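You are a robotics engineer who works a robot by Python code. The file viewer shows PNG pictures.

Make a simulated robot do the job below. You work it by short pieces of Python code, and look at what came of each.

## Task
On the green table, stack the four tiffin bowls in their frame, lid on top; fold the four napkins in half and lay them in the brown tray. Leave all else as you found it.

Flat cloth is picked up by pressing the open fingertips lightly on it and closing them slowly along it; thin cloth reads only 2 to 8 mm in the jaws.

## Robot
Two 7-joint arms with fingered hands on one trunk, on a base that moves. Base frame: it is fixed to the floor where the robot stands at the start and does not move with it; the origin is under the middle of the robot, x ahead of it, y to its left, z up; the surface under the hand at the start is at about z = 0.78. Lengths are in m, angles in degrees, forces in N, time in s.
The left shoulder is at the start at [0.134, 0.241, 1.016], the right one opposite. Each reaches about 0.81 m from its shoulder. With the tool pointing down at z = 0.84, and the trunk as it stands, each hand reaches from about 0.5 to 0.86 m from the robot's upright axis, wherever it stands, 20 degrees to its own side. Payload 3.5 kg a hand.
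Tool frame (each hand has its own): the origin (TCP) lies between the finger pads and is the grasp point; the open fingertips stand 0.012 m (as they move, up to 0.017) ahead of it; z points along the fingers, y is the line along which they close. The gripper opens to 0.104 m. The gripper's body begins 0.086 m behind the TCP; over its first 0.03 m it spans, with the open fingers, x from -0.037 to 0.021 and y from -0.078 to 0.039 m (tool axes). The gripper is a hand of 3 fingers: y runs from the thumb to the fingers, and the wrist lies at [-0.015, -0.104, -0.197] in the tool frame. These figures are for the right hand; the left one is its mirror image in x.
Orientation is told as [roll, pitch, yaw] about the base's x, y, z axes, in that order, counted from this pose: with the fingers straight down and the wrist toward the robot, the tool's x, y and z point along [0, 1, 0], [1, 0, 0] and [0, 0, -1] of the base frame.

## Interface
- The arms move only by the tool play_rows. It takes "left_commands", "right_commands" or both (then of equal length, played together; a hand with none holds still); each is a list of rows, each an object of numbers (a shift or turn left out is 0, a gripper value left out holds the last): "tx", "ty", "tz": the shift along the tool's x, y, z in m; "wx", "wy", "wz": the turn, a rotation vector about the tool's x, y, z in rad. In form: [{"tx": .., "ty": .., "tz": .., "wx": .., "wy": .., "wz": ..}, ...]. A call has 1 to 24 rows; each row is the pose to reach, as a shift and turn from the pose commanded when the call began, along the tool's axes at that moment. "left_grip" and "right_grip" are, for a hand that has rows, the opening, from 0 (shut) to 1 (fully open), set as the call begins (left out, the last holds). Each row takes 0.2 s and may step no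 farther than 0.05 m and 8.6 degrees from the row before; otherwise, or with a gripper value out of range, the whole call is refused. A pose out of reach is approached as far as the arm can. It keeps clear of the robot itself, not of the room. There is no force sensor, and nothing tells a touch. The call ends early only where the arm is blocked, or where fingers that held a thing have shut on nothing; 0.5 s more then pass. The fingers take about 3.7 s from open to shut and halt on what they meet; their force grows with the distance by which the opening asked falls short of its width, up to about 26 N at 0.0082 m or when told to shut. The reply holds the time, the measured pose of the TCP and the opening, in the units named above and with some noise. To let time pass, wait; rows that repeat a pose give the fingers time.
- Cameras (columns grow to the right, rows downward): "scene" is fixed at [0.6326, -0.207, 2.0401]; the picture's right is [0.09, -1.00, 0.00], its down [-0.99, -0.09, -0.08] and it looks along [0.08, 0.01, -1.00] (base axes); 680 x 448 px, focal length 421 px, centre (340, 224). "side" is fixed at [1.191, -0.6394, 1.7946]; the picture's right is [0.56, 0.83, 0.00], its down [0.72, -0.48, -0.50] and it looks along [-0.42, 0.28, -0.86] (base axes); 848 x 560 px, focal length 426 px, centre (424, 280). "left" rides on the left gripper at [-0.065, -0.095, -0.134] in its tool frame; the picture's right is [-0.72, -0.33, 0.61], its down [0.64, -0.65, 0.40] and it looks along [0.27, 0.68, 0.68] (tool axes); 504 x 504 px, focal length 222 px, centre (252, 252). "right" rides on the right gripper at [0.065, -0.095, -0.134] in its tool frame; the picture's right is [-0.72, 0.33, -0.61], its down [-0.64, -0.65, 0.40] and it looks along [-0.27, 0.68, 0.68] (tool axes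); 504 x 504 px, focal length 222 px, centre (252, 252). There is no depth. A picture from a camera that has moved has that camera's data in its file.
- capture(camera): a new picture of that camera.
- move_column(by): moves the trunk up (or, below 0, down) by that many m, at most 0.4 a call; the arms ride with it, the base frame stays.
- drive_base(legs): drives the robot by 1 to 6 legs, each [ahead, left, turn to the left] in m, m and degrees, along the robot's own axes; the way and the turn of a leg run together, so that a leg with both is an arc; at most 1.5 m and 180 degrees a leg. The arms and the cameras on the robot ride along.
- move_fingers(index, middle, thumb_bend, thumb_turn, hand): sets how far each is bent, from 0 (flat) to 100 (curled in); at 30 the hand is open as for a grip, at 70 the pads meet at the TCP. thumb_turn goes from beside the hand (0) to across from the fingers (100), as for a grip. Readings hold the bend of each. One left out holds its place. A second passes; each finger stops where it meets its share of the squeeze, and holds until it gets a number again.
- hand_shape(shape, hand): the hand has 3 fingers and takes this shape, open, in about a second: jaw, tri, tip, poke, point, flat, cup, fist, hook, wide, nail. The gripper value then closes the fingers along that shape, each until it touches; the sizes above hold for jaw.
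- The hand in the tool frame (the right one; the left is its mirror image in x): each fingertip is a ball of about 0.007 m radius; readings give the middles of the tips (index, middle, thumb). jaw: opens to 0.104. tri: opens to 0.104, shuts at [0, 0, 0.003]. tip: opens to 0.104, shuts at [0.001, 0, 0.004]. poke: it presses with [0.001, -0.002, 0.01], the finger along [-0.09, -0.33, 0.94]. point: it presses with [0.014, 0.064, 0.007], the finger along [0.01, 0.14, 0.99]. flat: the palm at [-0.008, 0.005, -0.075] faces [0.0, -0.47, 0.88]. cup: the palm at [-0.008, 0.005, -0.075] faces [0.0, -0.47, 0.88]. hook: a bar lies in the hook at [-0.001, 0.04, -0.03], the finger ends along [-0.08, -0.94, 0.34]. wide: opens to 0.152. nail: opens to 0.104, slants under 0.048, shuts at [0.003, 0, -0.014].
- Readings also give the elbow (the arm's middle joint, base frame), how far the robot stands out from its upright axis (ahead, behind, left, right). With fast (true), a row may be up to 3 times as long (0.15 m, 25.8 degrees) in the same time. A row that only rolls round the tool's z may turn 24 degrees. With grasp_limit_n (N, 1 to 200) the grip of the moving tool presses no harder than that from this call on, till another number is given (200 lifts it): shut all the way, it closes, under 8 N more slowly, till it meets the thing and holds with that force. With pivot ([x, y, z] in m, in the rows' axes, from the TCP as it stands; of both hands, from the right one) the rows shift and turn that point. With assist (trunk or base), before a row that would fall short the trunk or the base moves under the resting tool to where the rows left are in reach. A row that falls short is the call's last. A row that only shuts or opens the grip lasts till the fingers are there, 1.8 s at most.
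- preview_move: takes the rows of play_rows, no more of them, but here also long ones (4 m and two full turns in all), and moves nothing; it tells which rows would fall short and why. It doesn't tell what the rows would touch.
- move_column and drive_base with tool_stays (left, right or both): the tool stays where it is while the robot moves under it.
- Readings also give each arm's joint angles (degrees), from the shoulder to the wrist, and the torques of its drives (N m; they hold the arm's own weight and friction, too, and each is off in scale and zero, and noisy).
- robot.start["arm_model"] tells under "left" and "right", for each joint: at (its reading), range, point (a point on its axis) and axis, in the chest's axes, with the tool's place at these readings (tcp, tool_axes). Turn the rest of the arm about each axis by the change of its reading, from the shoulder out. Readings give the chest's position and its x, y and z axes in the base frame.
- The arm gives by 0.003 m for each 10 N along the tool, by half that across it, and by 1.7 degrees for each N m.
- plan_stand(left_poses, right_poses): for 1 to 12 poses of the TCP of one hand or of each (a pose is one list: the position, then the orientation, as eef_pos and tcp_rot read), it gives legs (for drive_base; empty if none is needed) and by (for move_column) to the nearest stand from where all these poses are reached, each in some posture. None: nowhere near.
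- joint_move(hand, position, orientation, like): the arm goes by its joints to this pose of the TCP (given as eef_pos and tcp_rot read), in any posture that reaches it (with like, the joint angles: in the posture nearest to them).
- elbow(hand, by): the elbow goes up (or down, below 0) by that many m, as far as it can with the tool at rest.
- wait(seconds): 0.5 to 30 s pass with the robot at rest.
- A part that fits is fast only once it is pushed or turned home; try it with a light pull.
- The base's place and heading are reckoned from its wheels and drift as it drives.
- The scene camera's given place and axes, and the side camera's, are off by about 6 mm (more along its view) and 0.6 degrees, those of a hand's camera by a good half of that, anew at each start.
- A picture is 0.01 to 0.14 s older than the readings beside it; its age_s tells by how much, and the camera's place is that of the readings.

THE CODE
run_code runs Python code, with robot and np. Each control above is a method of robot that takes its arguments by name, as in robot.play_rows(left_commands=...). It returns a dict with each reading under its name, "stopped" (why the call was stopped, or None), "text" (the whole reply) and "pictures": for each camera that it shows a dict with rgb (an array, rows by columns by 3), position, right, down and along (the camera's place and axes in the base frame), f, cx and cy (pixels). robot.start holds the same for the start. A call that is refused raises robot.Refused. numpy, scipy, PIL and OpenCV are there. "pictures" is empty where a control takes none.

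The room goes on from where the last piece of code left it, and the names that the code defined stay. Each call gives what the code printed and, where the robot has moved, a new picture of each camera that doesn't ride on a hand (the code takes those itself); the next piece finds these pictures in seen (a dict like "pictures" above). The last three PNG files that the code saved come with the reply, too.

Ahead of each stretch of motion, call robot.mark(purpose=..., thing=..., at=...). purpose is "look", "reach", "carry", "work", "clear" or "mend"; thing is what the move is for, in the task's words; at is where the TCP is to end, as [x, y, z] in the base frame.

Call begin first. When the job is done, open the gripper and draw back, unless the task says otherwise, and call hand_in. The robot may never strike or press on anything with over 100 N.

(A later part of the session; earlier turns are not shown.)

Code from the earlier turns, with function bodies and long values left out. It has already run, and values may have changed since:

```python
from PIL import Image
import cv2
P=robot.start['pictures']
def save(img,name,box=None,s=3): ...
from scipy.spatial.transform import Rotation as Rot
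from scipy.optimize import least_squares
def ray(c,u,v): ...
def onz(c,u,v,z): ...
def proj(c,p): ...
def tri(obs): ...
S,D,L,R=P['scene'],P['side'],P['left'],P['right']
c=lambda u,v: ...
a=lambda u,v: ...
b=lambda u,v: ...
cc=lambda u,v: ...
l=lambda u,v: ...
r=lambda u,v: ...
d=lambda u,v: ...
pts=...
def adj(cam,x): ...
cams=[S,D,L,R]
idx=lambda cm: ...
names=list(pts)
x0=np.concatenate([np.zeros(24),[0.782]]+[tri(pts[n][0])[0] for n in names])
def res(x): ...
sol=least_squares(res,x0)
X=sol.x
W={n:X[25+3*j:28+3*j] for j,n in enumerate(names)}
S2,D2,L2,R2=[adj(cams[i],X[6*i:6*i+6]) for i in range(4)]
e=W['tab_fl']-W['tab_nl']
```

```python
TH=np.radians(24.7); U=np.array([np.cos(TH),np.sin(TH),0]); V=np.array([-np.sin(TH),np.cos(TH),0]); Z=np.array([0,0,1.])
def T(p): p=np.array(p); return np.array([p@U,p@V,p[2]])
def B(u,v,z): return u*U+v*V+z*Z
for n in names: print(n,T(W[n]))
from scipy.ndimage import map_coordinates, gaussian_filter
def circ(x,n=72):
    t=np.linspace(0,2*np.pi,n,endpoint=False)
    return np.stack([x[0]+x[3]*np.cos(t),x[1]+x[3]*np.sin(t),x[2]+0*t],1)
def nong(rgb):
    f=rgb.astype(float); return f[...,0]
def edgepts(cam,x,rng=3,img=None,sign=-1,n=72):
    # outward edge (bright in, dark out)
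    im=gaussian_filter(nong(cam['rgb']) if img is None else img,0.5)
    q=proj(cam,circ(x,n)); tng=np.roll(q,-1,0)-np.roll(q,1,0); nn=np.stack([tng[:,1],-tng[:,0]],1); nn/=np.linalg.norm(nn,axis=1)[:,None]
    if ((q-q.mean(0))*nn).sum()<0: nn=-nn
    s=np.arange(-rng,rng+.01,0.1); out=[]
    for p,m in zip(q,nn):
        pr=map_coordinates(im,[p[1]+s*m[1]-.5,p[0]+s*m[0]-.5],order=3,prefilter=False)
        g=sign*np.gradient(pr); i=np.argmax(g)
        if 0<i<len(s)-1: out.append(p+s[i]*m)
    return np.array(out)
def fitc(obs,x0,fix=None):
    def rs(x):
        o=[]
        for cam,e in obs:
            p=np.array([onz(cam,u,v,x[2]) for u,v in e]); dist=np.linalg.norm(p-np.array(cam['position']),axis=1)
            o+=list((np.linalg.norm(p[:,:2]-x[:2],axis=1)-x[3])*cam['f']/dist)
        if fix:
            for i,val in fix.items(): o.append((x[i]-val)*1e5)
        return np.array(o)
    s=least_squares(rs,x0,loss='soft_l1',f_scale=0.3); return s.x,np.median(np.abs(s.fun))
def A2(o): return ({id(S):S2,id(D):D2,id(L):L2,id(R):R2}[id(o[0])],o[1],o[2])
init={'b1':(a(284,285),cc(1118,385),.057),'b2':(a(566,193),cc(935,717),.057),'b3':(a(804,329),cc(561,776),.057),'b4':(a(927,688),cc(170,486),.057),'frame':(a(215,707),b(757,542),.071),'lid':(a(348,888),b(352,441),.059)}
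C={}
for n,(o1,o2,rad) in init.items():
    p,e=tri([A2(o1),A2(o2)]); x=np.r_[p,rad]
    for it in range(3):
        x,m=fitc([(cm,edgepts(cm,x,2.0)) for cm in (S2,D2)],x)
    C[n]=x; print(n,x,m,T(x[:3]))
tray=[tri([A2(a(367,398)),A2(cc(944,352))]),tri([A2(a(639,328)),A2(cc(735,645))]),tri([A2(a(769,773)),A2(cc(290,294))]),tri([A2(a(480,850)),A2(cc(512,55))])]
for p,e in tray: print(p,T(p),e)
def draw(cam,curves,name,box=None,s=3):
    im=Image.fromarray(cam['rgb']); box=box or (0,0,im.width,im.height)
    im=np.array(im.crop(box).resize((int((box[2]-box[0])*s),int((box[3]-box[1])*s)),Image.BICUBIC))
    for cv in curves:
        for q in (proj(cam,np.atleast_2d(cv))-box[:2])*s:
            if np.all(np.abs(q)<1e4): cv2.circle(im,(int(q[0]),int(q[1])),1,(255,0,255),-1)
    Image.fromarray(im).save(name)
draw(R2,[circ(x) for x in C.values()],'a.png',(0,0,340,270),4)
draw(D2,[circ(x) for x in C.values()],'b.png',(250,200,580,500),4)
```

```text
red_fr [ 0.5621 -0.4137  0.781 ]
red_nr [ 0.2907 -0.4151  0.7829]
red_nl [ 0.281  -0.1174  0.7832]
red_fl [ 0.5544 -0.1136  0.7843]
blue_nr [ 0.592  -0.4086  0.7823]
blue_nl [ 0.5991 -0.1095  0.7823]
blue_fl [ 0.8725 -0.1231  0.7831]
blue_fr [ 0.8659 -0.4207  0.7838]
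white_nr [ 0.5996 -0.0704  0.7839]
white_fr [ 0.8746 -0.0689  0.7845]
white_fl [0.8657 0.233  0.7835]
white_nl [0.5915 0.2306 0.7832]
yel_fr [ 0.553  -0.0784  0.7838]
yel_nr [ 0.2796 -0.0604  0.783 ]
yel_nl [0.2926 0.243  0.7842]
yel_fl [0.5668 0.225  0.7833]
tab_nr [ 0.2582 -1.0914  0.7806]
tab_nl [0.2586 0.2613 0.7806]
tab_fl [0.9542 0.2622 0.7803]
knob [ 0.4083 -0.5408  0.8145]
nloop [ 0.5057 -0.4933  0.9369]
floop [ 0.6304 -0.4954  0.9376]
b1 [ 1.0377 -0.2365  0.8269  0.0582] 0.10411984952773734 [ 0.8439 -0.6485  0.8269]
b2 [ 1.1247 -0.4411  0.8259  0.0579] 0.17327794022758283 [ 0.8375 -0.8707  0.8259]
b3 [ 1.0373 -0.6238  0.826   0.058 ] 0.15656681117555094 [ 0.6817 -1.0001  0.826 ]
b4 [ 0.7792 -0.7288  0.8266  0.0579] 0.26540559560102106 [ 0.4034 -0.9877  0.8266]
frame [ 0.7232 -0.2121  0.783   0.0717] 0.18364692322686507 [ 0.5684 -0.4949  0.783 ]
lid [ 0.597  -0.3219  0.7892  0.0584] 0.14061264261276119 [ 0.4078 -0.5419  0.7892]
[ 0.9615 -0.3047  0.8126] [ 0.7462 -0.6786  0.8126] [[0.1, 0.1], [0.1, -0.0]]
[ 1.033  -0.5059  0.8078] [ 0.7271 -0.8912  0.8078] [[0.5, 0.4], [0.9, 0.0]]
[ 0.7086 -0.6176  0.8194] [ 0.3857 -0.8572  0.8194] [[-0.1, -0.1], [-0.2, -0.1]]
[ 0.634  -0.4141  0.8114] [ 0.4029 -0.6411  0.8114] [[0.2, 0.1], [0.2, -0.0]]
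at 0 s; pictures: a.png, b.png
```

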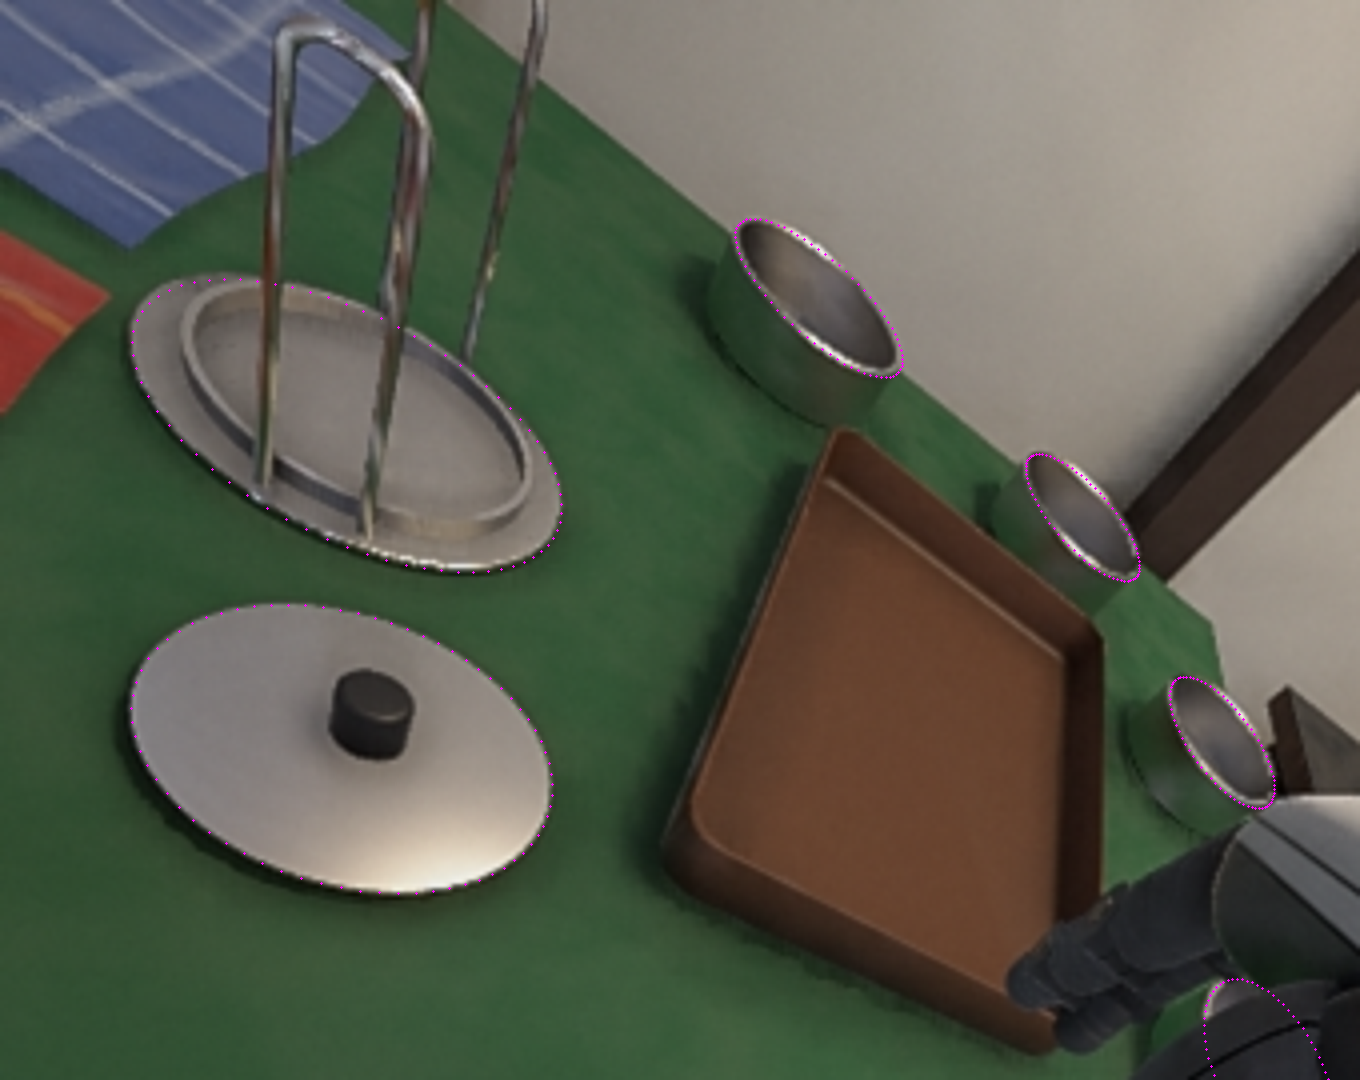

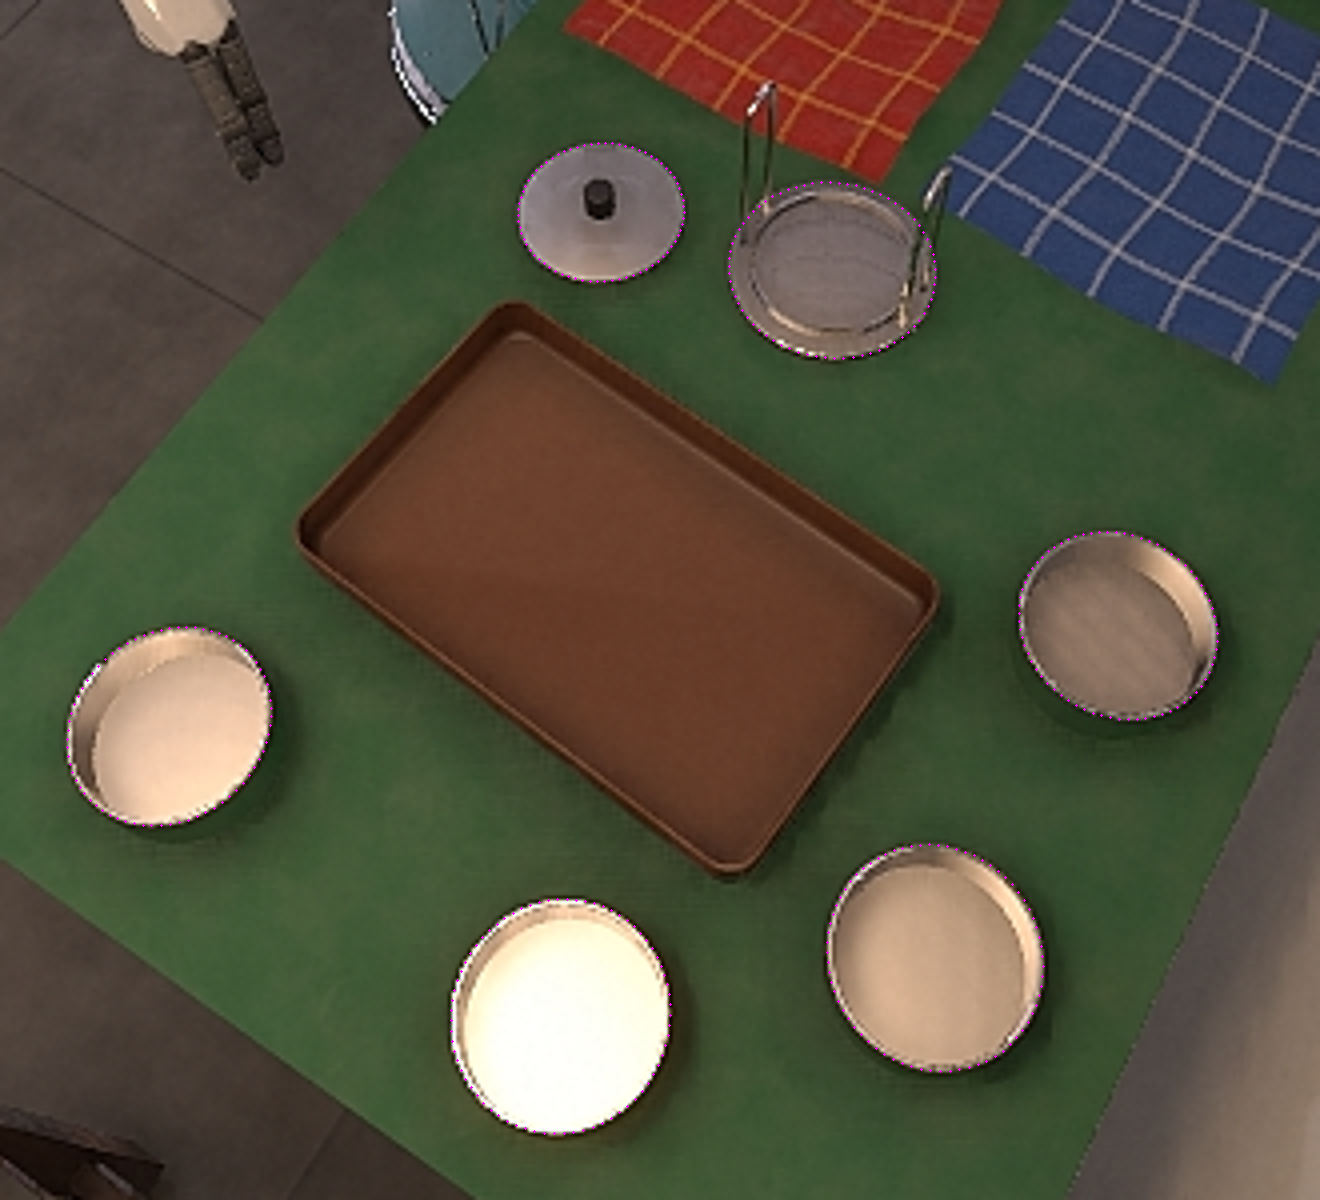

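```python
AM=robot.start['arm_model']
def rv(ax,ang):
    x,y,z=ax; K=np.array([[0,-z,y],[z,0,-x],[-y,x,0]]); return np.eye(3)+np.sin(ang)*K+(1-np.cos(ang))*K@K
def fk(h,q,full=False):
    m=AM[h]; Rm=np.eye(3); t=np.zeros(3); ps=[];axs=[]
    for i in range(7):
        p=np.array(m['point'][i]); ax=np.array(m['axis'][i]); ax=ax/np.linalg.norm(ax)
        ps.append(Rm@p+t); axs.append(Rm@ax)
        Ri=rv(ax,np.radians(q[i]-m['at'][i])); t=t+Rm@(p-Ri@p); Rm=Rm@Ri
    pos=Rm@np.array(m['tcp'])+t; Rt=Rm@np.array(m['tool_axes']).T
    return (pos,Rt,np.array(ps),np.array(axs)) if full else (pos,Rt)
R0=np.array([[0,1,0],[1,0,0],[0,0,-1.]]).T
def ori(rpy): return Rot.from_euler('xyz',rpy,degrees=True).as_matrix()@R0
def rpy(Rm): return Rot.from_matrix(Rm@R0.T).as_euler('xyz',degrees=True)
CH=(np.array(robot.start['chest position']),np.array(robot.start['chest axes']).T)
def ik(h,p,Rt,q0,ch=CH,it=80,w=0.15):
    # p,Rt in robot frame; returns q, err, margin
    pc=ch[1].T@(p-ch[0]); Rc=ch[1].T@Rt; lo,hi=np.array(AM[h]['range']).T; q=np.array(q0,float); mid=(lo+hi)/2
    for k in range(it):
        pos,Rm,ps,axs=fk(h,q,True)
        e=np.r_[pc-pos,0.3*Rot.from_matrix(Rc@Rm.T).as_rotvec()]
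        J=np.vstack([np.cross(axs,pos-ps).T,0.3*axs.T])
        Ji=J.T@np.linalg.inv(J@J.T+1e-4*np.eye(6))
        g=-((q-mid)/((hi-lo)/2))**7*w*(k<it-15)
        dq=np.degrees(Ji@e+(np.eye(7)-Ji@J)@g); dq*=min(1,12/max(1e-9,np.abs(dq).max()))
        q=np.clip(q+dq,lo+1,hi-1)
    return q,np.linalg.norm(e),np.min(np.minimum(q-lo,hi-q))
qR=robot.start['right_joint angles']; qL=robot.start['left_joint angles']
def chk(h,stand,uvz,psi,q0=None,ch=CH,tilt=(0,0)):
    # stand=(u,v,heading rel. table)
    Rz=Rot.from_euler('z',-stand[2],degrees=True).as_matrix()
    p=Rz@(np.array(uvz)-[stand[0],stand[1],0])
    return ik(h,p,ori([tilt[0],tilt[1],psi-stand[2]]),q0 if q0 is not None else (qR if h=='right' else qL),ch)
for st in [(0.03,-0.55,0),(0.03,-0.65,0),(0.0,-0.5,-15),(0.03,-0.6,-10)]:
    print('stand',st)
    for n,psis,z in [('b1',(0,30,60),.81),('b2',(0,30,60),.81),('b3',(0,30,60),.81),('b4',(-30,0,30,60),.81),('frame',(75,90),.81),('frame',(75,90),1.03),('lid',(30,60,90),.81)]:
        t=T(C[n][:3]); print(' ',n,z,[(ps,round(e*1000),round(m)) for ps in psis for q,e,m in [chk('right',st,[t[0],t[1],z],ps)]])
rr=lambda u,v:(R2,u/4,v/4)
for n,o in {'near L foot':[rr(259,497),A2(b(640,443))],'near R foot':[rr(364,538),A2(b(602,494))],'far R foot':[A2(b(879,640)),A2(a(208,624))],'far L foot':[A2(b(917,575)),A2(a(166,638))],
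 'near L top':[rr(287,40),A2(b(651,222))],'near R top':[rr(422,125),A2(b(611,270))]}.items():
    p,e=tri(o); print(n,T(p)-T(C['frame'][:3]),e)
print('dark table',[ (T(p),e) for p,e in [tri([A2((S,516,36)),A2(r(642,346))]),tri([A2((S,601,243)),A2((D,185,439))])]])
```

```text
stand (0.03, -0.55, 0)
  b1 0.81 [(0, 272, 1), (30, 261, 1), (60, 316, 1)]
  b2 0.81 [(0, 106, 1), (30, 218, 1), (60, 192, 2)]
  b3 0.81 [(0, 0, 25), (30, 0, 17), (60, 0, 1)]
  b4 0.81 [(-30, 45, 1), (0, 0, 4), (30, 0, 16), (60, 0, 28)]
  frame 0.81 [(75, 0, 38), (90, 0, 36)]
  frame 1.03 [(75, 154, 1), (90, 172, 1)]
  lid 0.81 [(30, 0, 2), (60, 0, 4), (90, 0, 14)]
stand (0.03, -0.65, 0)
  b1 0.81 [(0, 373, 1), (30, 346, 1), (60, 373, 1)]
  b2 0.81 [(0, 154, 1), (30, 177, 1), (60, 284, 1)]
  b3 0.81 [(0, 0, 19), (30, 0, 23), (60, 0, 9)]
  b4 0.81 [(-30, 153, 1), (0, 108, 1), (30, 22, 1), (60, 0, 10)]
  frame 0.81 [(75, 273, 1), (90, 280, 1)]
  frame 1.03 [(75, 277, 1), (90, 289, 1)]
  lid 0.81 [(30, 0, 20), (60, 0, 20), (90, 0, 28)]
stand (0.0, -0.5, -15)
  b1 0.81 [(0, 476, 1), (30, 469, 1), (60, 508, 1)]
  b2 0.81 [(0, 397, 1), (30, 360, 1), (60, 392, 1)]
  b3 0.81 [(0, 62, 1), (30, 217, 1), (60, 190, 2)]
  b4 0.81 [(-30, 0, 14), (0, 0, 22), (30, 0, 35), (60, 0, 31)]
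  frame 0.81 [(75, 281, 1), (90, 299, 1)]
  frame 1.03 [(75, 292, 1), (90, 313, 1)]
  lid 0.81 [(30, 0, 15), (60, 0, 21), (90, 0, 33)]
stand (0.03, -0.6, -10)
  b1 0.81 [(0, 452, 1), (30, 429, 1), (60, 454, 1)]
  b2 0.81 [(0, 288, 1), (30, 313, 1), (60, 357, 1)]
  b3 0.81 [(0, 0, 8), (30, 0, 8), (60, 53, 1)]
  b4 0.81 [(-30, 58, 1), (0, 18, 1), (30, 0, 10), (60, 0, 22)]
  frame 0.81 [(75, 320, 1), (90, 0, 11)]
  frame 1.03 [(75, 319, 1), (90, 333, 1)]
  lid 0.81 [(30, 0, 20), (60, 0, 22), (90, 0, 29)]
near L foot [-0.0636  0.0171 -0.0034] [[-0.2, -0.2], [-0.1, 0.1]]
near R foot [-0.0629 -0.0152  0.0014] [[-0.4, -0.4], [-0.1, 0.1]]
far R foot [ 0.0624 -0.0159 -0.0002] [[-0.3, -0.0], [-0.2, -0.2]]
far L foot [0.0623 0.0173 0.0016] [[-0.1, -0.0], [-0.0, -0.0]]
near L top [-0.0634  0.0153  0.1451] [[0.5, 0.7], [0.1, -0.2]]
near R top [-0.0635 -0.0142  0.1486] [[-0.3, -0.4], [-0.1, 0.1]]
dark table [(array([ 0.9543, -1.2156,  0.7673]), [[1.1, 0.1], [-0.6, -0.4]]), (array([ 0.26  , -1.2131,  0.7722]), [[0.4, 0.2], [0.6, -0.1]])]
at 0 s; pictures: none, as the robot has not moved
```

```python
save(D['rgb'],'a.png',(300,0,520,250),5)
save(S['rgb'],'b.png',(140,330,380,448),5)
def pose(uvz,psi,roll=0,pitch=0): return list(map(float,B(*uvz)))+[roll,pitch,psi+24.7]
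tb={n:T(C[n][:3]) for n in C}
def ps(n,psi,z=.81): return pose((tb[n][0],tb[n][1],z),psi)
for lst in [[ps('b1',0)],[ps('b2',0)],[ps('b1',0),ps('b2',0),ps('b3',0),ps('b4',45),ps('frame',90),ps('frame',90,1.03)],[ps('b1',10),ps('frame',80),ps('frame',80,1.03)],[ps('b4',60),ps('frame',90),ps('frame',90,1.03)]]:
    print(robot.plan_stand(right_poses=lst))
```

```text
{'stopped': None, 'text': 'legs: [[0.3, -0.225, 0.0], [0.0, 0.0, 30.0]]\nby: 0.1', 'legs': [[0.3, -0.225, 0.0], [0.0, 0.0, 30.0]], 'by': 0.1, 'pictures': {}}
{'stopped': None, 'text': 'legs: [[0.375, -0.375, 0.0], [0.0, 0.0, 30.0]]\nby: 0.1', 'legs': [[0.375, -0.375, 0.0], [0.0, 0.0, 30.0]], 'by': 0.1, 'pictures': {}}
{'stopped': None, 'text': 'legs: [[0.375, -0.375, 0.0], [0.0, 0.0, 30.0]]\nby: 0.1', 'legs': [[0.375, -0.375, 0.0], [0.0, 0.0, 30.0]], 'by': 0.1, 'pictures': {}}
{'stopped': None, 'text': 'legs: [[0.3, -0.225, 0.0], [0.0, 0.0, 30.0]]\nby: 0.1', 'legs': [[0.3, -0.225, 0.0], [0.0, 0.0, 30.0]], 'by': 0.1, 'pictures': {}}
{'stopped': None, 'text': 'legs: [[0.3, -0.375, 0.0], [0.0, 0.0, 15.0]]\nby: 0.1', 'legs': [[0.3, -0.375, 0.0], [0.0, 0.0, 15.0]], 'by': 0.1, 'pictures': {}}
at 0 s; pictures: scene, side, a.png, b.png
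```

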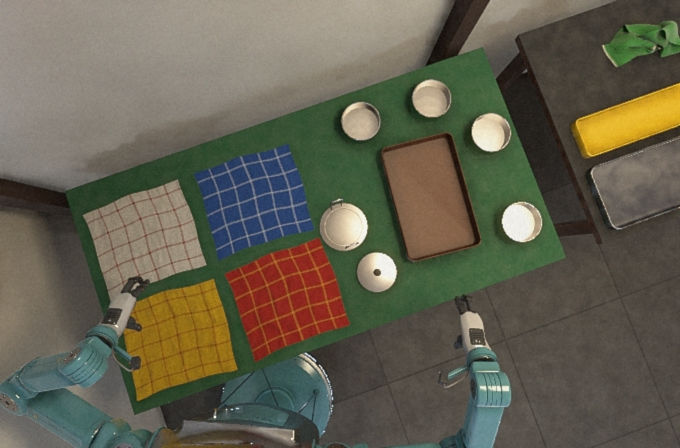

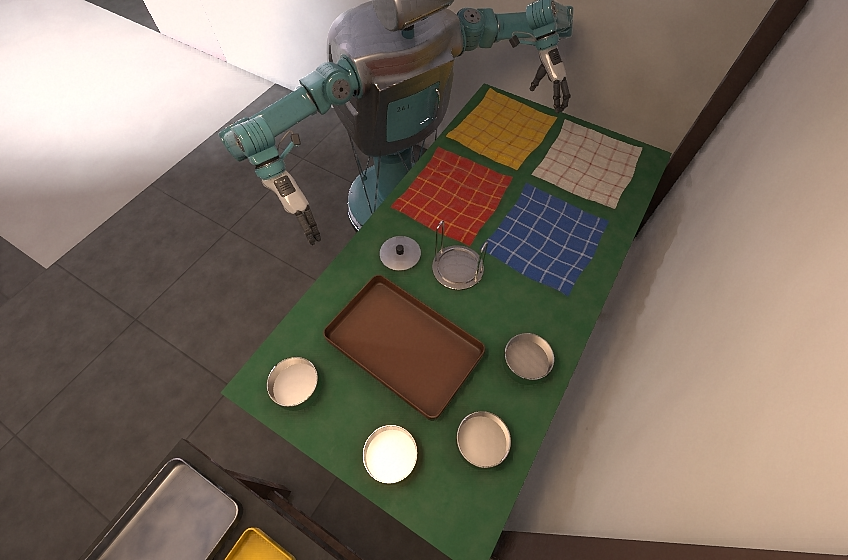

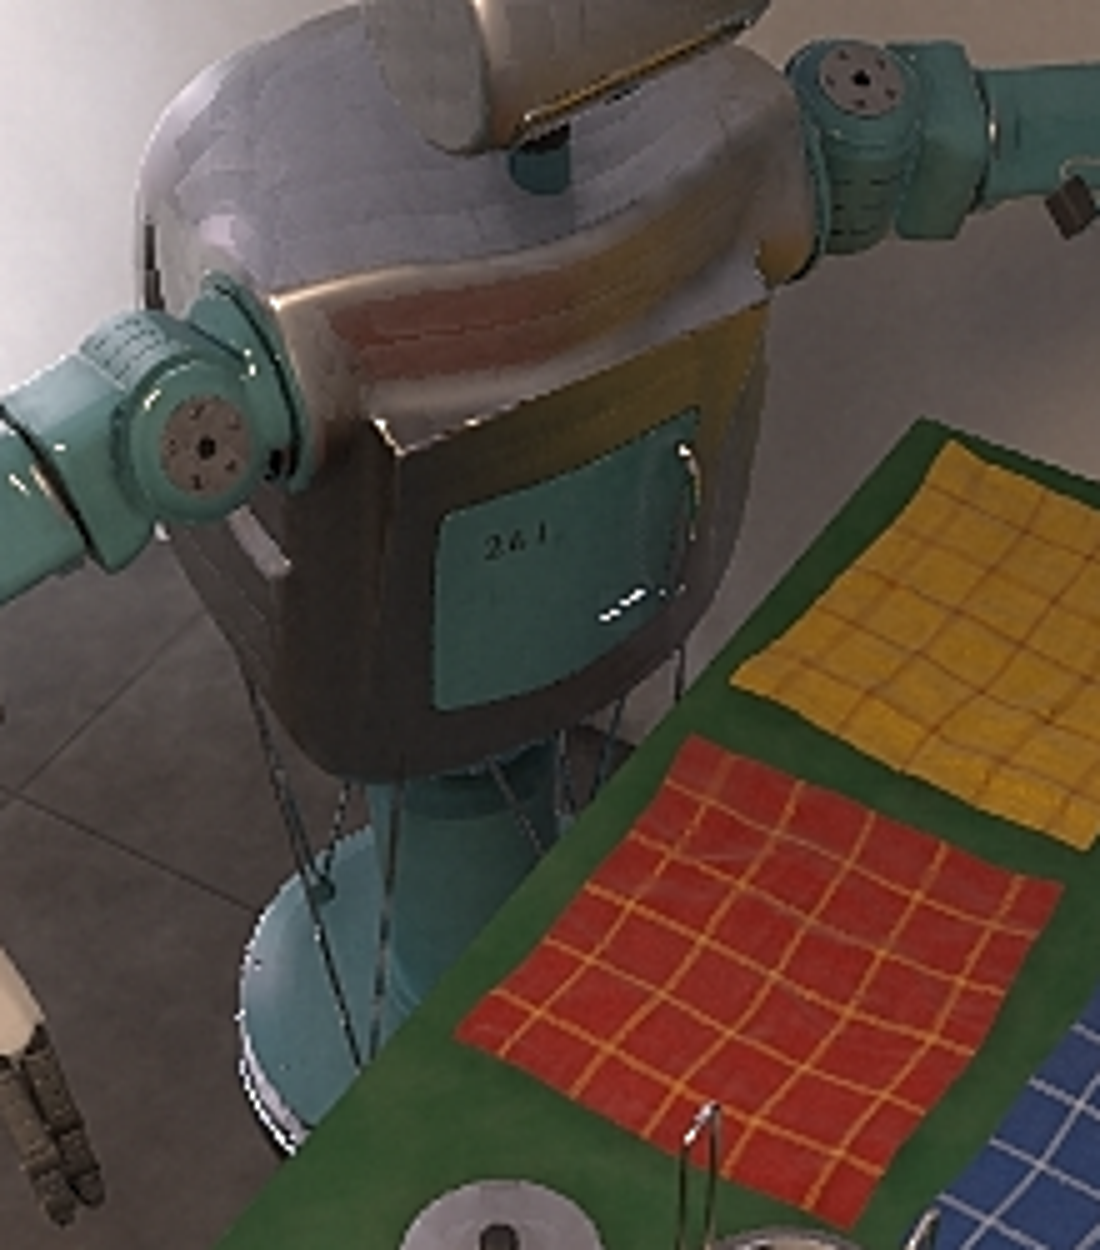

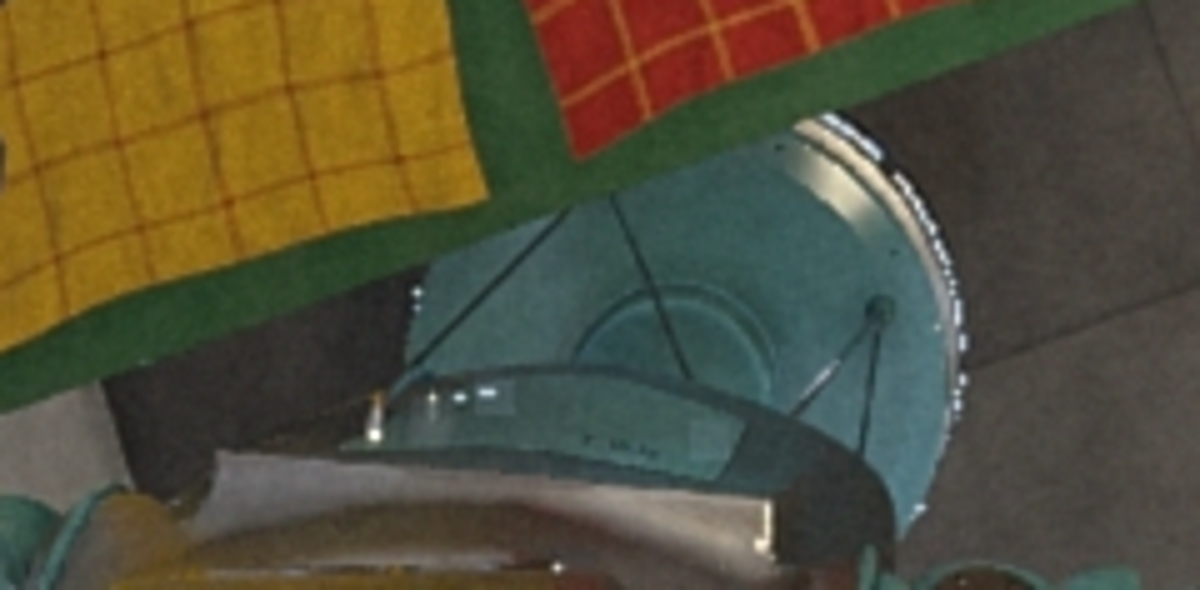

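```python
sa=lambda u,v:(D2,300+u/5,v/5); sb=lambda u,v:(S2,140+u/5,330+v/5)
for n,o in {'panel TR':[sa(442,517),sb(722,478)],'panel BR':[sa(437,708),sb(746,422)],'box TR':[sa(402,452),sb(772,500)],'box TL':[sa(768,292),sb(217,451)],'glint':[sa(625,603),sb(475,394)],'handle':[sa(685,452),sb(376,435)]}.items():
    p,e=tri(o); print(n,p,CH[1].T@(p-CH[0]),e)
def ik(h,p,Rt,q0,ch=CH,w=0.02):
    pc=ch[1].T@(p-ch[0]); Rc=ch[1].T@Rt; lo,hi=np.array(AM[h]['range']).T; mid=(lo+hi)/2
    def f(q,w):
        pos,Rm=fk(h,q)
        return np.r_[pc-pos,0.3*Rot.from_matrix(Rc@Rm.T).as_rotvec(),w*((q-mid)/((hi-lo)/2))**6]
    q=np.clip(q0,lo+1.1,hi-1.1)
    q=least_squares(f,q,args=(w,),bounds=(lo+1,hi-1),x_scale=50,max_nfev=30).x
    s=least_squares(f,q,args=(1e-4,),bounds=(lo+1,hi-1),x_scale=50,max_nfev=15); q=s.x
    return q,np.linalg.norm(s.fun[:6]),np.min(np.minimum(q-lo,hi-q))
for st in [(0.06,-0.45,0),(0.06,-0.55,0),(0.06,-0.5,10)]:
    print('stand',st)
    for n,psis,z in [('b1',(-20,0,20),.81),('b2',(-20,0,20),.81),('b3',(0,30),.81),('b4',(0,30,60),.81),('frame',(75,90),.81),('frame',(75,90),1.03),('lid',(30,60,90),.81)]:
        t=T(C[n][:3]); print(' ',n,z,[(ps_,round(e*1000),round(m)) for ps_ in psis for q,e,m in [chk('right',st,[t[0],t[1],z],ps_)]])
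```

```text
panel TR [ 0.1909 -0.1022  0.9273] [ 0.1024 -0.1022 -0.0659] [[-0.5, -0.1], [-0.5, -0.4]]
panel BR [ 0.1519 -0.0973  0.7449] [ 0.1236 -0.0973 -0.2512] [[-0.2, -0.1], [-0.2, -0.2]]
box TR [ 0.2097 -0.1342  0.9968] [ 0.0981 -0.1342  0.006 ] [[-0.3, -0.1], [-0.3, -0.2]]
box TL [0.2084 0.1318 0.9985] [0.0963 0.1318 0.0071] [[0.6, 0.0], [0.5, 0.6]]
glint [0.1604 0.0589 0.7674] [ 0.1245  0.0589 -0.2271] [[0.6, 0.0], [0.5, 0.5]]
handle [0.1826 0.0865 0.8906] [ 0.1063  0.0865 -0.1033] [[-0.6, -0.1], [-0.5, -0.5]]
stand (0.06, -0.45, 0)
  b1 0.81 [(-20, 0, 40), (0, 0, 41), (20, 0, 43)]
  b2 0.81 [(-20, 0, 39), (0, 0, 30), (20, 12, 9)]
  b3 0.81 [(0, 0, 53), (30, 0, 42)]
  b4 0.81 [(0, 0, 21), (30, 0, 30), (60, 0, 21)]
  frame 0.81 [(75, 0, 32), (90, 0, 39)]
  frame 1.03 [(75, 0, 37), (90, 0, 32)]
  lid 0.81 [(30, 70, 1), (60, 47, 1), (90, 5, 1)]
stand (0.06, -0.55, 0)
  b1 0.81 [(-20, 0, 23), (0, 0, 30), (20, 0, 32)]
  b2 0.81 [(-20, 0, 45), (0, 0, 49), (20, 0, 37)]
  b3 0.81 [(0, 0, 52), (30, 0, 50)]
  b4 0.81 [(0, 2, 1), (30, 0, 13), (60, 0, 24)]
  frame 0.81 [(75, 0, 42), (90, 0, 41)]
  frame 1.03 [(75, 0, 38), (90, 0, 35)]
  lid 0.81 [(30, 12, 1), (60, 7, 1), (90, 0, 8)]
stand (0.06, -0.5, 10)
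  b1 0.81 [(-20, 0, 40), (0, 0, 48), (20, 0, 49)]
  b2 0.81 [(-20, 0, 43), (0, 0, 50), (20, 0, 47)]
  b3 0.81 [(0, 0, 55), (30, 0, 45)]
  b4 0.81 [(0, 0, 14), (30, 0, 26), (60, 0, 18)]
  frame 0.81 [(75, 0, 24), (90, 0, 31)]
  frame 1.03 [(75, 0, 37), (90, 0, 34)]
  lid 0.81 [(30, 82, 1), (60, 70, 1), (90, 31, 1)]
at 0 s; pictures: none, as the robot has not moved
```

```python
for st in [(0.035,-0.56,0)]:
    for n,psis,z in [('b1',(-20,0,20),.81),('b2',(-20,0,20),.81),('b3',(0,30),.81),('b4',(30,60),.81),('frame',(90,),.81),('frame',(90,),1.03),('lid',(90,),.81)]:
        t=T(C[n][:3]); print(' ',n,z,[(ps_,round(e*1000),round(m)) for ps_ in psis for q,e,m in [chk('right',st,[t[0],t[1],z],ps_)]])
st=dict(robot.start); CMD={}
def meas(h): return np.array(st[h+'_eef_pos']),ori(st[h+'_tcp_rot'])
def sync(hs=('left','right')):
    for h in hs: CMD[h]=meas(h)
def upd(r_):
    for k,v in r_.items():
        if k not in('pictures',): st[k]=v
    if r_.get('stopped'): print('STOPPED:',r_['stopped'])
    return r_
def show(hs=('left','right')):
    for h in hs:
        p,Rm=meas(h); e=rpy(Rot.from_rotvec(-TH*Z).as_matrix()@Rm)
        print(h,'uvz',T(p),'rpy',np.round(e,1),'open',st[h+'_opening'],'q',st[h+'_joint angles'])
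    x,y,hd=st['robot x, y, heading']; print('t',st['time_s'],'base',T([x,y,0])[:2],round(hd-24.7,1),'chest',st['chest position'],st['chest axes'][0])
def leg_to(u,v,hd):
    x,y,h0=st['robot x, y, heading']; th=np.radians(hd+24.7-h0)
    dd=Rot.from_euler('z',-h0,degrees=True).apply(B(u,v,0)-[x,y,0])[:2]
    if abs(th)>1e-4: dd=np.linalg.solve(np.array([[np.sin(th),-(1-np.cos(th))],[1-np.cos(th),np.sin(th)]])/th,dd)
    return [float(dd[0]),float(dd[1]),float(np.degrees(th))]
lg=leg_to(0.035,-0.56,0); print(lg)
robot.mark(purpose='reach',thing='first tiffin bowl',at=[float(k) for k in B(*tb['b4'])])
r_=upd(robot.drive_base(legs=[lg])); print(r_['text']); sync(); show()
def cap(n): 
    r_=robot.capture(camera=n); return r_['pictures'][n]
Lc=cap('left'); Rc=cap('right')
draw(Lc,[circ(x) for x in C.values()]+[np.array(list(W.values()))],'a.png',None,2)
draw(Rc,[circ(x) for x in C.values()],'b.png',None,2)
```

```text
b1 0.81 [(-20, 12, 9), (0, 3, 9), (20, 7, 9)]
  b2 0.81 [(-20, 0, 36), (0, 0, 33), (20, 4, 9)]
  b3 0.81 [(0, 0, 52), (30, 0, 50)]
  b4 0.81 [(30, 0, 13), (60, 0, 25)]
  frame 0.81 [(90, 0, 38)]
  frame 1.03 [(90, 0, 32)]
  lid 0.81 [(90, 0, 14)]
[0.1559976957092719, -0.5384701682319705, 24.9]
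time_s: 3.3
left_eef_pos: [0.5628, -0.0153, 0.9516]
left_tcp_rot: [0.0, 0.0, 24.4]
left_opening: 0.1037
left_shape: jaw
left_bend: [30.0, 30.0, 30.0, 97.0]
left_fingertips: [[-0.0059, 0.0585, 0.0031], [0.0112, 0.059, 0.004], [-0.0001, -0.0584, 0.0021]]
left_joint angles: [92.5, 69.9, -38.2, 135.8, 79.0, -101.7, 56.9]
left_joint torques: [7.63, 1.38, 4.95, -1.15, -0.43, 0.37, 0.13]
left_elbow: [0.275, 0.106, 1.004]
right_eef_pos: [0.9212, -0.7436, 0.9614]
right_tcp_rot: [0.1, 0.0, 24.4]
right_opening: 0.1037
right_shape: jaw
right_bend: [30.0, 30.0, 30.0, 97.0]
right_fingertips: [[0.0058, 0.0581, 0.0033], [-0.0112, 0.0588, 0.004], [-0.0008, -0.0588, 0.0012]]
right_joint angles: [31.0, 81.1, 24.8, 100.1, 82.1, -91.4, 6.3]
right_joint torques: [4.13, 11.8, 7.72, 1.6, -0.21, 0.75, 0.12]
right_elbow: [0.632, -0.894, 0.988]
trunk travel left (down, up): [-0.117, 0.638]
robot x, y, heading: [0.2546, -0.4673, 24.7]
stands out: [0.57, 0.24, 0.59, 0.61]
chest position: [0.3607, -0.4235, 1.0225]
chest axes: [[0.8631, 0.3917, -0.3187], [-0.4134, 0.9106, -0.0003], [0.2901, 0.132, 0.9479]]
left uvz [ 0.5049 -0.2491  0.9516] rpy [ 0.   0.  -0.3] open 0.1037 q [92.5, 69.9, -38.2, 135.8, 79.0, -101.7, 56.9]
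right uvz [ 0.5262 -1.0605  0.9614] rpy [ 0.1  0.  -0.3] open 0.1037 q [31.0, 81.1, 24.8, 100.1, 82.1, -91.4, 6.3]
t 3.3 base [ 0.036  -0.5309] 0.0 chest [0.3607, -0.4235, 1.0225] [0.8631, 0.3917, -0.3187]
at 3 s; pictures: scene, side, a.png, b.png
```

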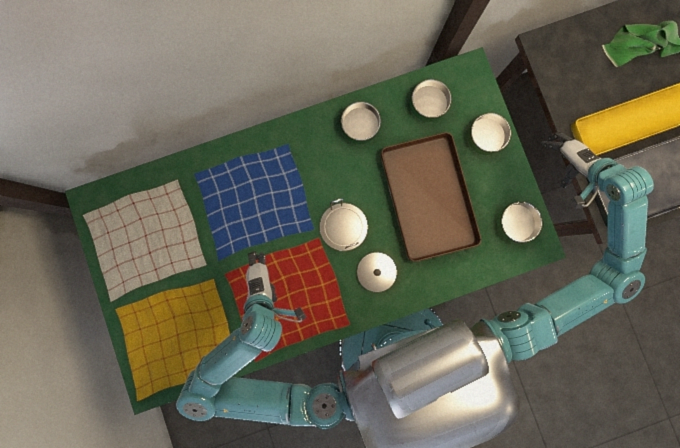

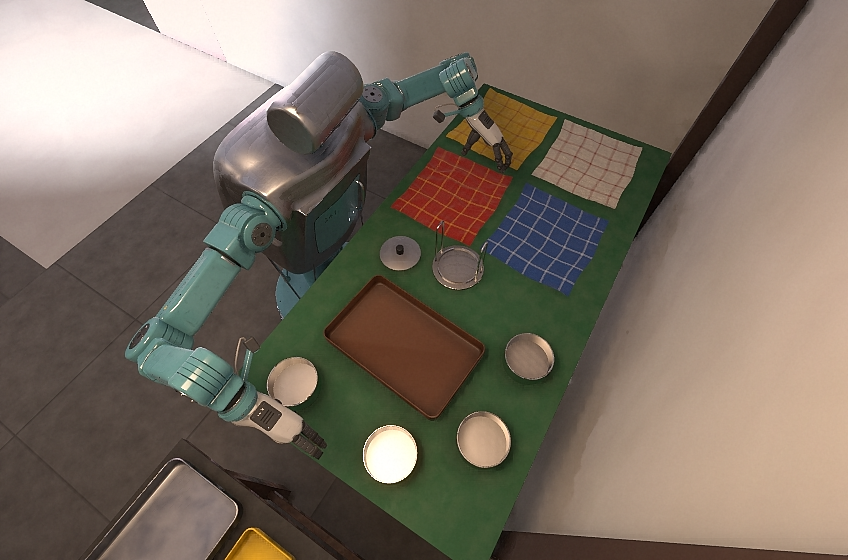

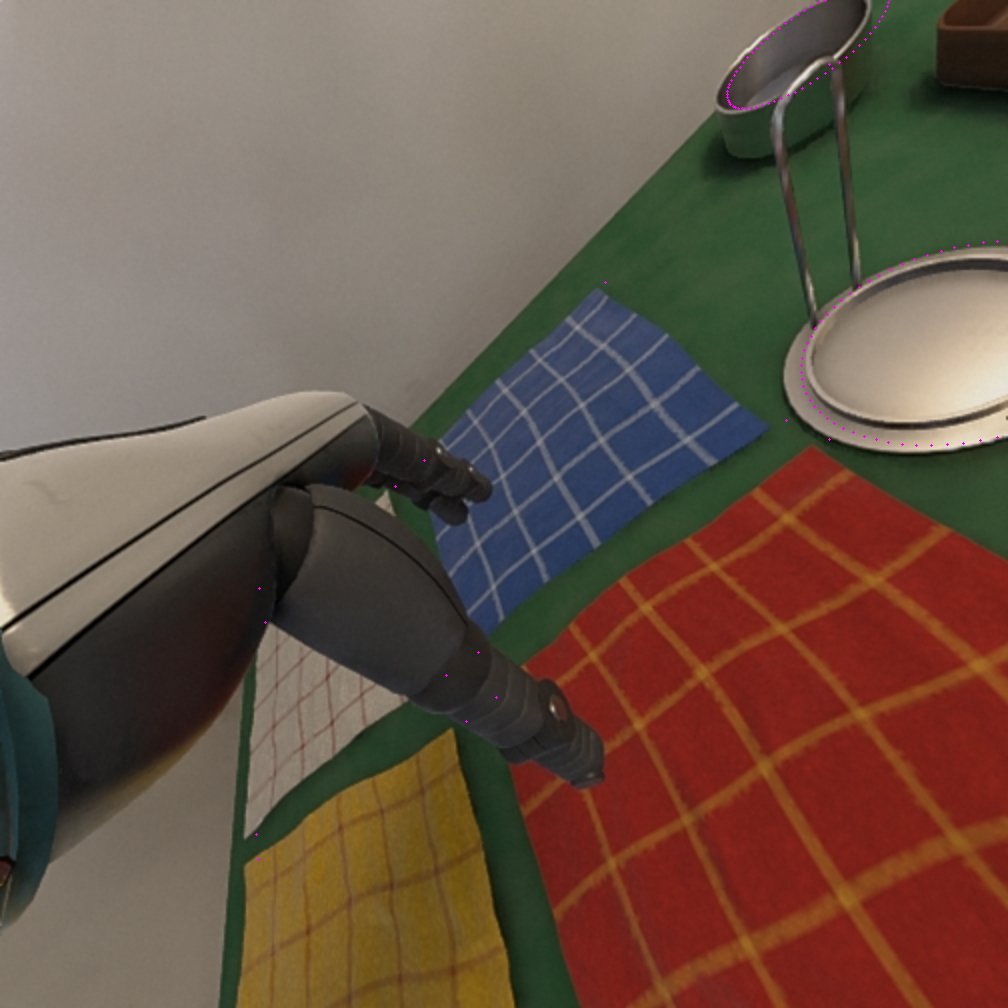

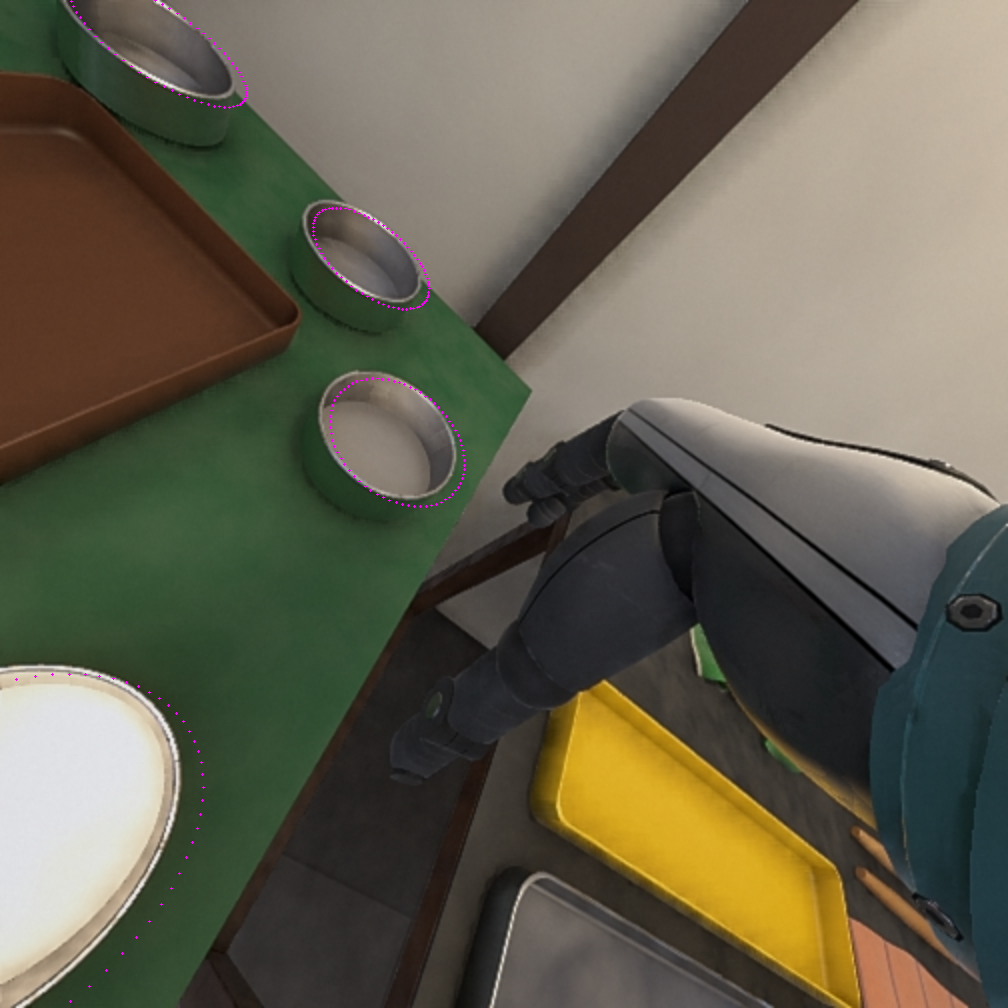

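```python
def adjc(cam,x,off=None):
    # x: mount error in camera axes; off: (dx,dy,dth) odometry->world about pivot
    Rc_=np.array([cam['right'],cam['down'],cam['along']]).T
    u_,_,vt=np.linalg.svd(Rc_); Rc_=u_@vt
    p=np.array(cam['position'])+Rc_@x[:3]; Rc_=Rc_@Rot.from_rotvec(x[3:6]).as_matrix()
    if off is not None:
        Rz=rv(Z,off[2]); p=Rz@(p-PIV)+PIV+[off[0],off[1],0]; Rc_=Rz@Rc_
    o=dict(cam); o['position']=p; o['right'],o['down'],o['along']=Rc_.T
    return o
PIV=B(0.5,-0.5,0)
def onzs(cam,e,z):
    dd=np.array(cam['along'])+np.outer((e[:,0]-cam['cx'])/cam['f'],cam['right'])+np.outer((e[:,1]-cam['cy'])/cam['f'],cam['down'])
    return np.array(cam['position'])+dd*((z-cam['position'][2])/dd[:,2])[:,None]
def circres(cam,e,x):
    p=onzs(cam,e,x[2]); t=np.arctan2(p[:,1]-x[1],p[:,0]-x[0])
    f=lambda t:proj(cam,np.stack([x[0]+x[3]*np.cos(t),x[1]+x[3]*np.sin(t),x[2]+0*t],1))
    q=f(t); tg=f(t+1e-3)-q; tg/=np.linalg.norm(tg,axis=1)[:,None]
    return (e-q)[:,0]*tg[:,1]-(e-q)[:,1]*tg[:,0]
VIEWS={'S':(S,'scene',None),'D':(D,'side',None),'L0':(L,'left',None),'R0':(R,'right',None),'L1':(Lc,'left',1),'R1':(Rc,'right',1)}
nm={id(S):'S',id(D):'D',id(L):'L0',id(R):'R0'}
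POBS=[(n,nm[id(cm)],u,v) for n in names if n not in('knob','nloop','floop') for cm,u,v in pts[n][0]]
POBS+=[('blue_fr','L1',597/2,287/2),('blue_nr','L1',768/2,427/2),('red_fr','L1',812/2,446/2),('white_fl','L1',388/2,491/2),('yel_fr','L1',453/2,730/2),('yel_fl','L1',245/2,864/2),('white_nl','L1',244/2,839/2),
 ('tab_fr','R1',531/2,391/2),('tab_fr','S',483.5,47.5)]
PAR={'scene':np.zeros(6),'side':np.zeros(6),'left':np.zeros(6),'right':np.zeros(6),'o1':np.zeros(3),'zt':np.array([0.781])}
for n in set(o[0] for o in POBS): PAR['p_'+n]=W[n].copy() if n in W else B(0.954,-1.091,0.781)
for n in C: PAR['c_'+n]=C[n].copy()
COBS=[]
def vcam(vn,par=None):
    par=par or PAR; cam,k,s=VIEWS[vn]; return adjc(cam,par[k],None if s is None else par['o%d'%s])
def solve():
    keys=list(PAR); sz=np.cumsum([0]+[len(PAR[k]) for k in keys])
    un=lambda x:{k:x[sz[i]:sz[i+1]] for i,k in enumerate(keys)}
    def f(x):
        p=un(x); cs={v:vcam(v,p) for v in VIEWS}; o=[]
        for k,s in(('scene',1),('side',1),('left',.55),('right',.55)): o+=[p[k][:3]/(0.005*s),p[k][3:]/(np.radians(.4)*s)]
        for k in keys:
            if k[0]=='o': o.append(p[k]/[.05,.05,.05])
            if k[:2]=='p_': o.append([(p[k][2]-p['zt'][0]-(0 if 'tab' in k else 0.002))/0.0015])
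        for n,v,uu,vv in POBS: o.append((proj(cs[v],p['p_'+n])-[uu,vv])/0.6)
        for n,v,e in COBS: o.append(circres(cs[v],e,p['c_'+n])/0.3/np.sqrt(max(1,len(e)/12)))
        return np.concatenate(o)
    s=least_squares(f,np.concatenate([PAR[k] for k in keys]),loss='soft_l1',x_scale=0.005,max_nfev=25)
    PAR.update(un(s.x)); return s.cost
def addc(n,v,rng=2.5,mask=None):
    cam=vcam(v); e=edgepts(cam,PAR['c_'+n],rng); H,Wd=cam['rgb'].shape[:2]
    if len(e)==0: return
    e=e[(e[:,0]>3)&(e[:,0]<Wd-3)&(e[:,1]>3)&(e[:,1]<H-3)]
    if mask: e=e[[mask(*k) for k in e]]
    COBS[:]=[k for k in COBS if k[:2]!=(n,v)]
    if len(e)>5: COBS.append((n,v,e))
print(solve(),PAR['o1'])
for it in range(2):
    for n in C: addc(n,'S'); addc(n,'D')
    for n in('frame','lid','b1'): addc(n,'R0')
    addc('frame','L1',4); 
    for n in('b2','b3','b4'): addc(n,'R1',4)
    print(solve(),PAR['o1'])
for k in('scene','side','left','right'): print(k,PAR[k][:3],np.degrees(PAR[k][3:]))
print('zt',PAR['zt'])
for n in C: print(n,T(PAR['c_'+n][:3]),PAR['c_'+n][3])
print([(n,v,round(float(np.median(np.abs(circres(vcam(v),e,PAR['c_'+n])))),2)) for n,v,e in COBS])
cs=[circ(PAR['c_'+n]) for n in C]+[np.array([PAR[k] for k in PAR if k[:2]=='p_'])]
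draw(vcam('L1'),cs,'a.png',(252,0,504,252),4); draw(vcam('R1'),cs,'b.png',None,2)
# thumb and finger outline in tool frame
Rt={'position':np.array([.065,-.095,-.134]),'right':None}
p0,Rm0=meas('right'); cam=adjc(Rc,PAR['right'])
for nme,(uu,vv) in {'tip':(406,765),'dip':(463,725),'pip':(530,665),'base':(680,550)}.items():
    o,dd=ray(cam,uu/2,vv/2); o=Rm0.T@(o-p0); dd=Rm0.T@dd; print(nme,o+dd*(0-o[0])/dd[0])
print(proj(cam,p0+np.array(st['right_fingertips'])@Rm0.T)*2)
```

```text
230.34822019594733 [ 0.0051 -0.0091  0.0039]
1045.139581238996 [ 0.0048 -0.0098  0.0065]
1027.6409432668438 [ 0.0036 -0.011   0.0105]
scene [-0.0029  0.002  -0.0075] [ 0.1088  0.3493 -0.0518]
side [ 0.0001 -0.0052  0.0024] [-0.4257 -0.1677  0.0102]
left [0.0048 0.0018 0.0011] [0.5377 0.1718 0.1056]
right [ 0.0068 -0.0025  0.0012] [-0.0941 -0.0866 -0.1207]
zt [0.7825]
b1 [ 0.8385 -0.6518  0.8262] 0.0627020107340199
b2 [ 0.8368 -0.8738  0.8319] 0.05748009310632275
b3 [ 0.6704 -1.0104  0.8391] 0.045450651343861934
b4 [ 0.4021 -0.98    0.8261] 0.04891930577645492
frame [ 0.5742 -0.4963  0.77  ] 0.06950673950664833
lid [ 0.4077 -0.5453  0.7918] 0.05810640734442809
[('b1', 'S', 0.48), ('b1', 'D', 0.54), ('b2', 'S', 0.25), ('b2', 'D', 0.16), ('b3', 'S', 0.7), ('b3', 'D', 0.85), ('b4', 'S', 0.48), ('b4', 'D', 0.67), ('frame', 'S', 0.62), ('frame', 'D', 0.93), ('lid', 'S', 0.2), ('lid', 'D', 0.11), ('frame', 'R0', 0.96), ('lid', 'R0', 0.08), ('b1', 'R0', 1.15), ('frame', 'L1', 1.41), ('b2', 'R1', 0.22), ('b3', 'R1', 0.87), ('b4', 'R1', 1.84)]
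tip [ 0.     -0.061  -0.0041]
dip [ 0.     -0.0507 -0.0266]
pip [ 0.     -0.0364 -0.0479]
base [ 0.     -0.0147 -0.0903]
[[508.8014 497.0569]
 [533.0898 519.1166]
 [403.2654 758.7391]]
at 3 s; pictures: a.png, b.png
```

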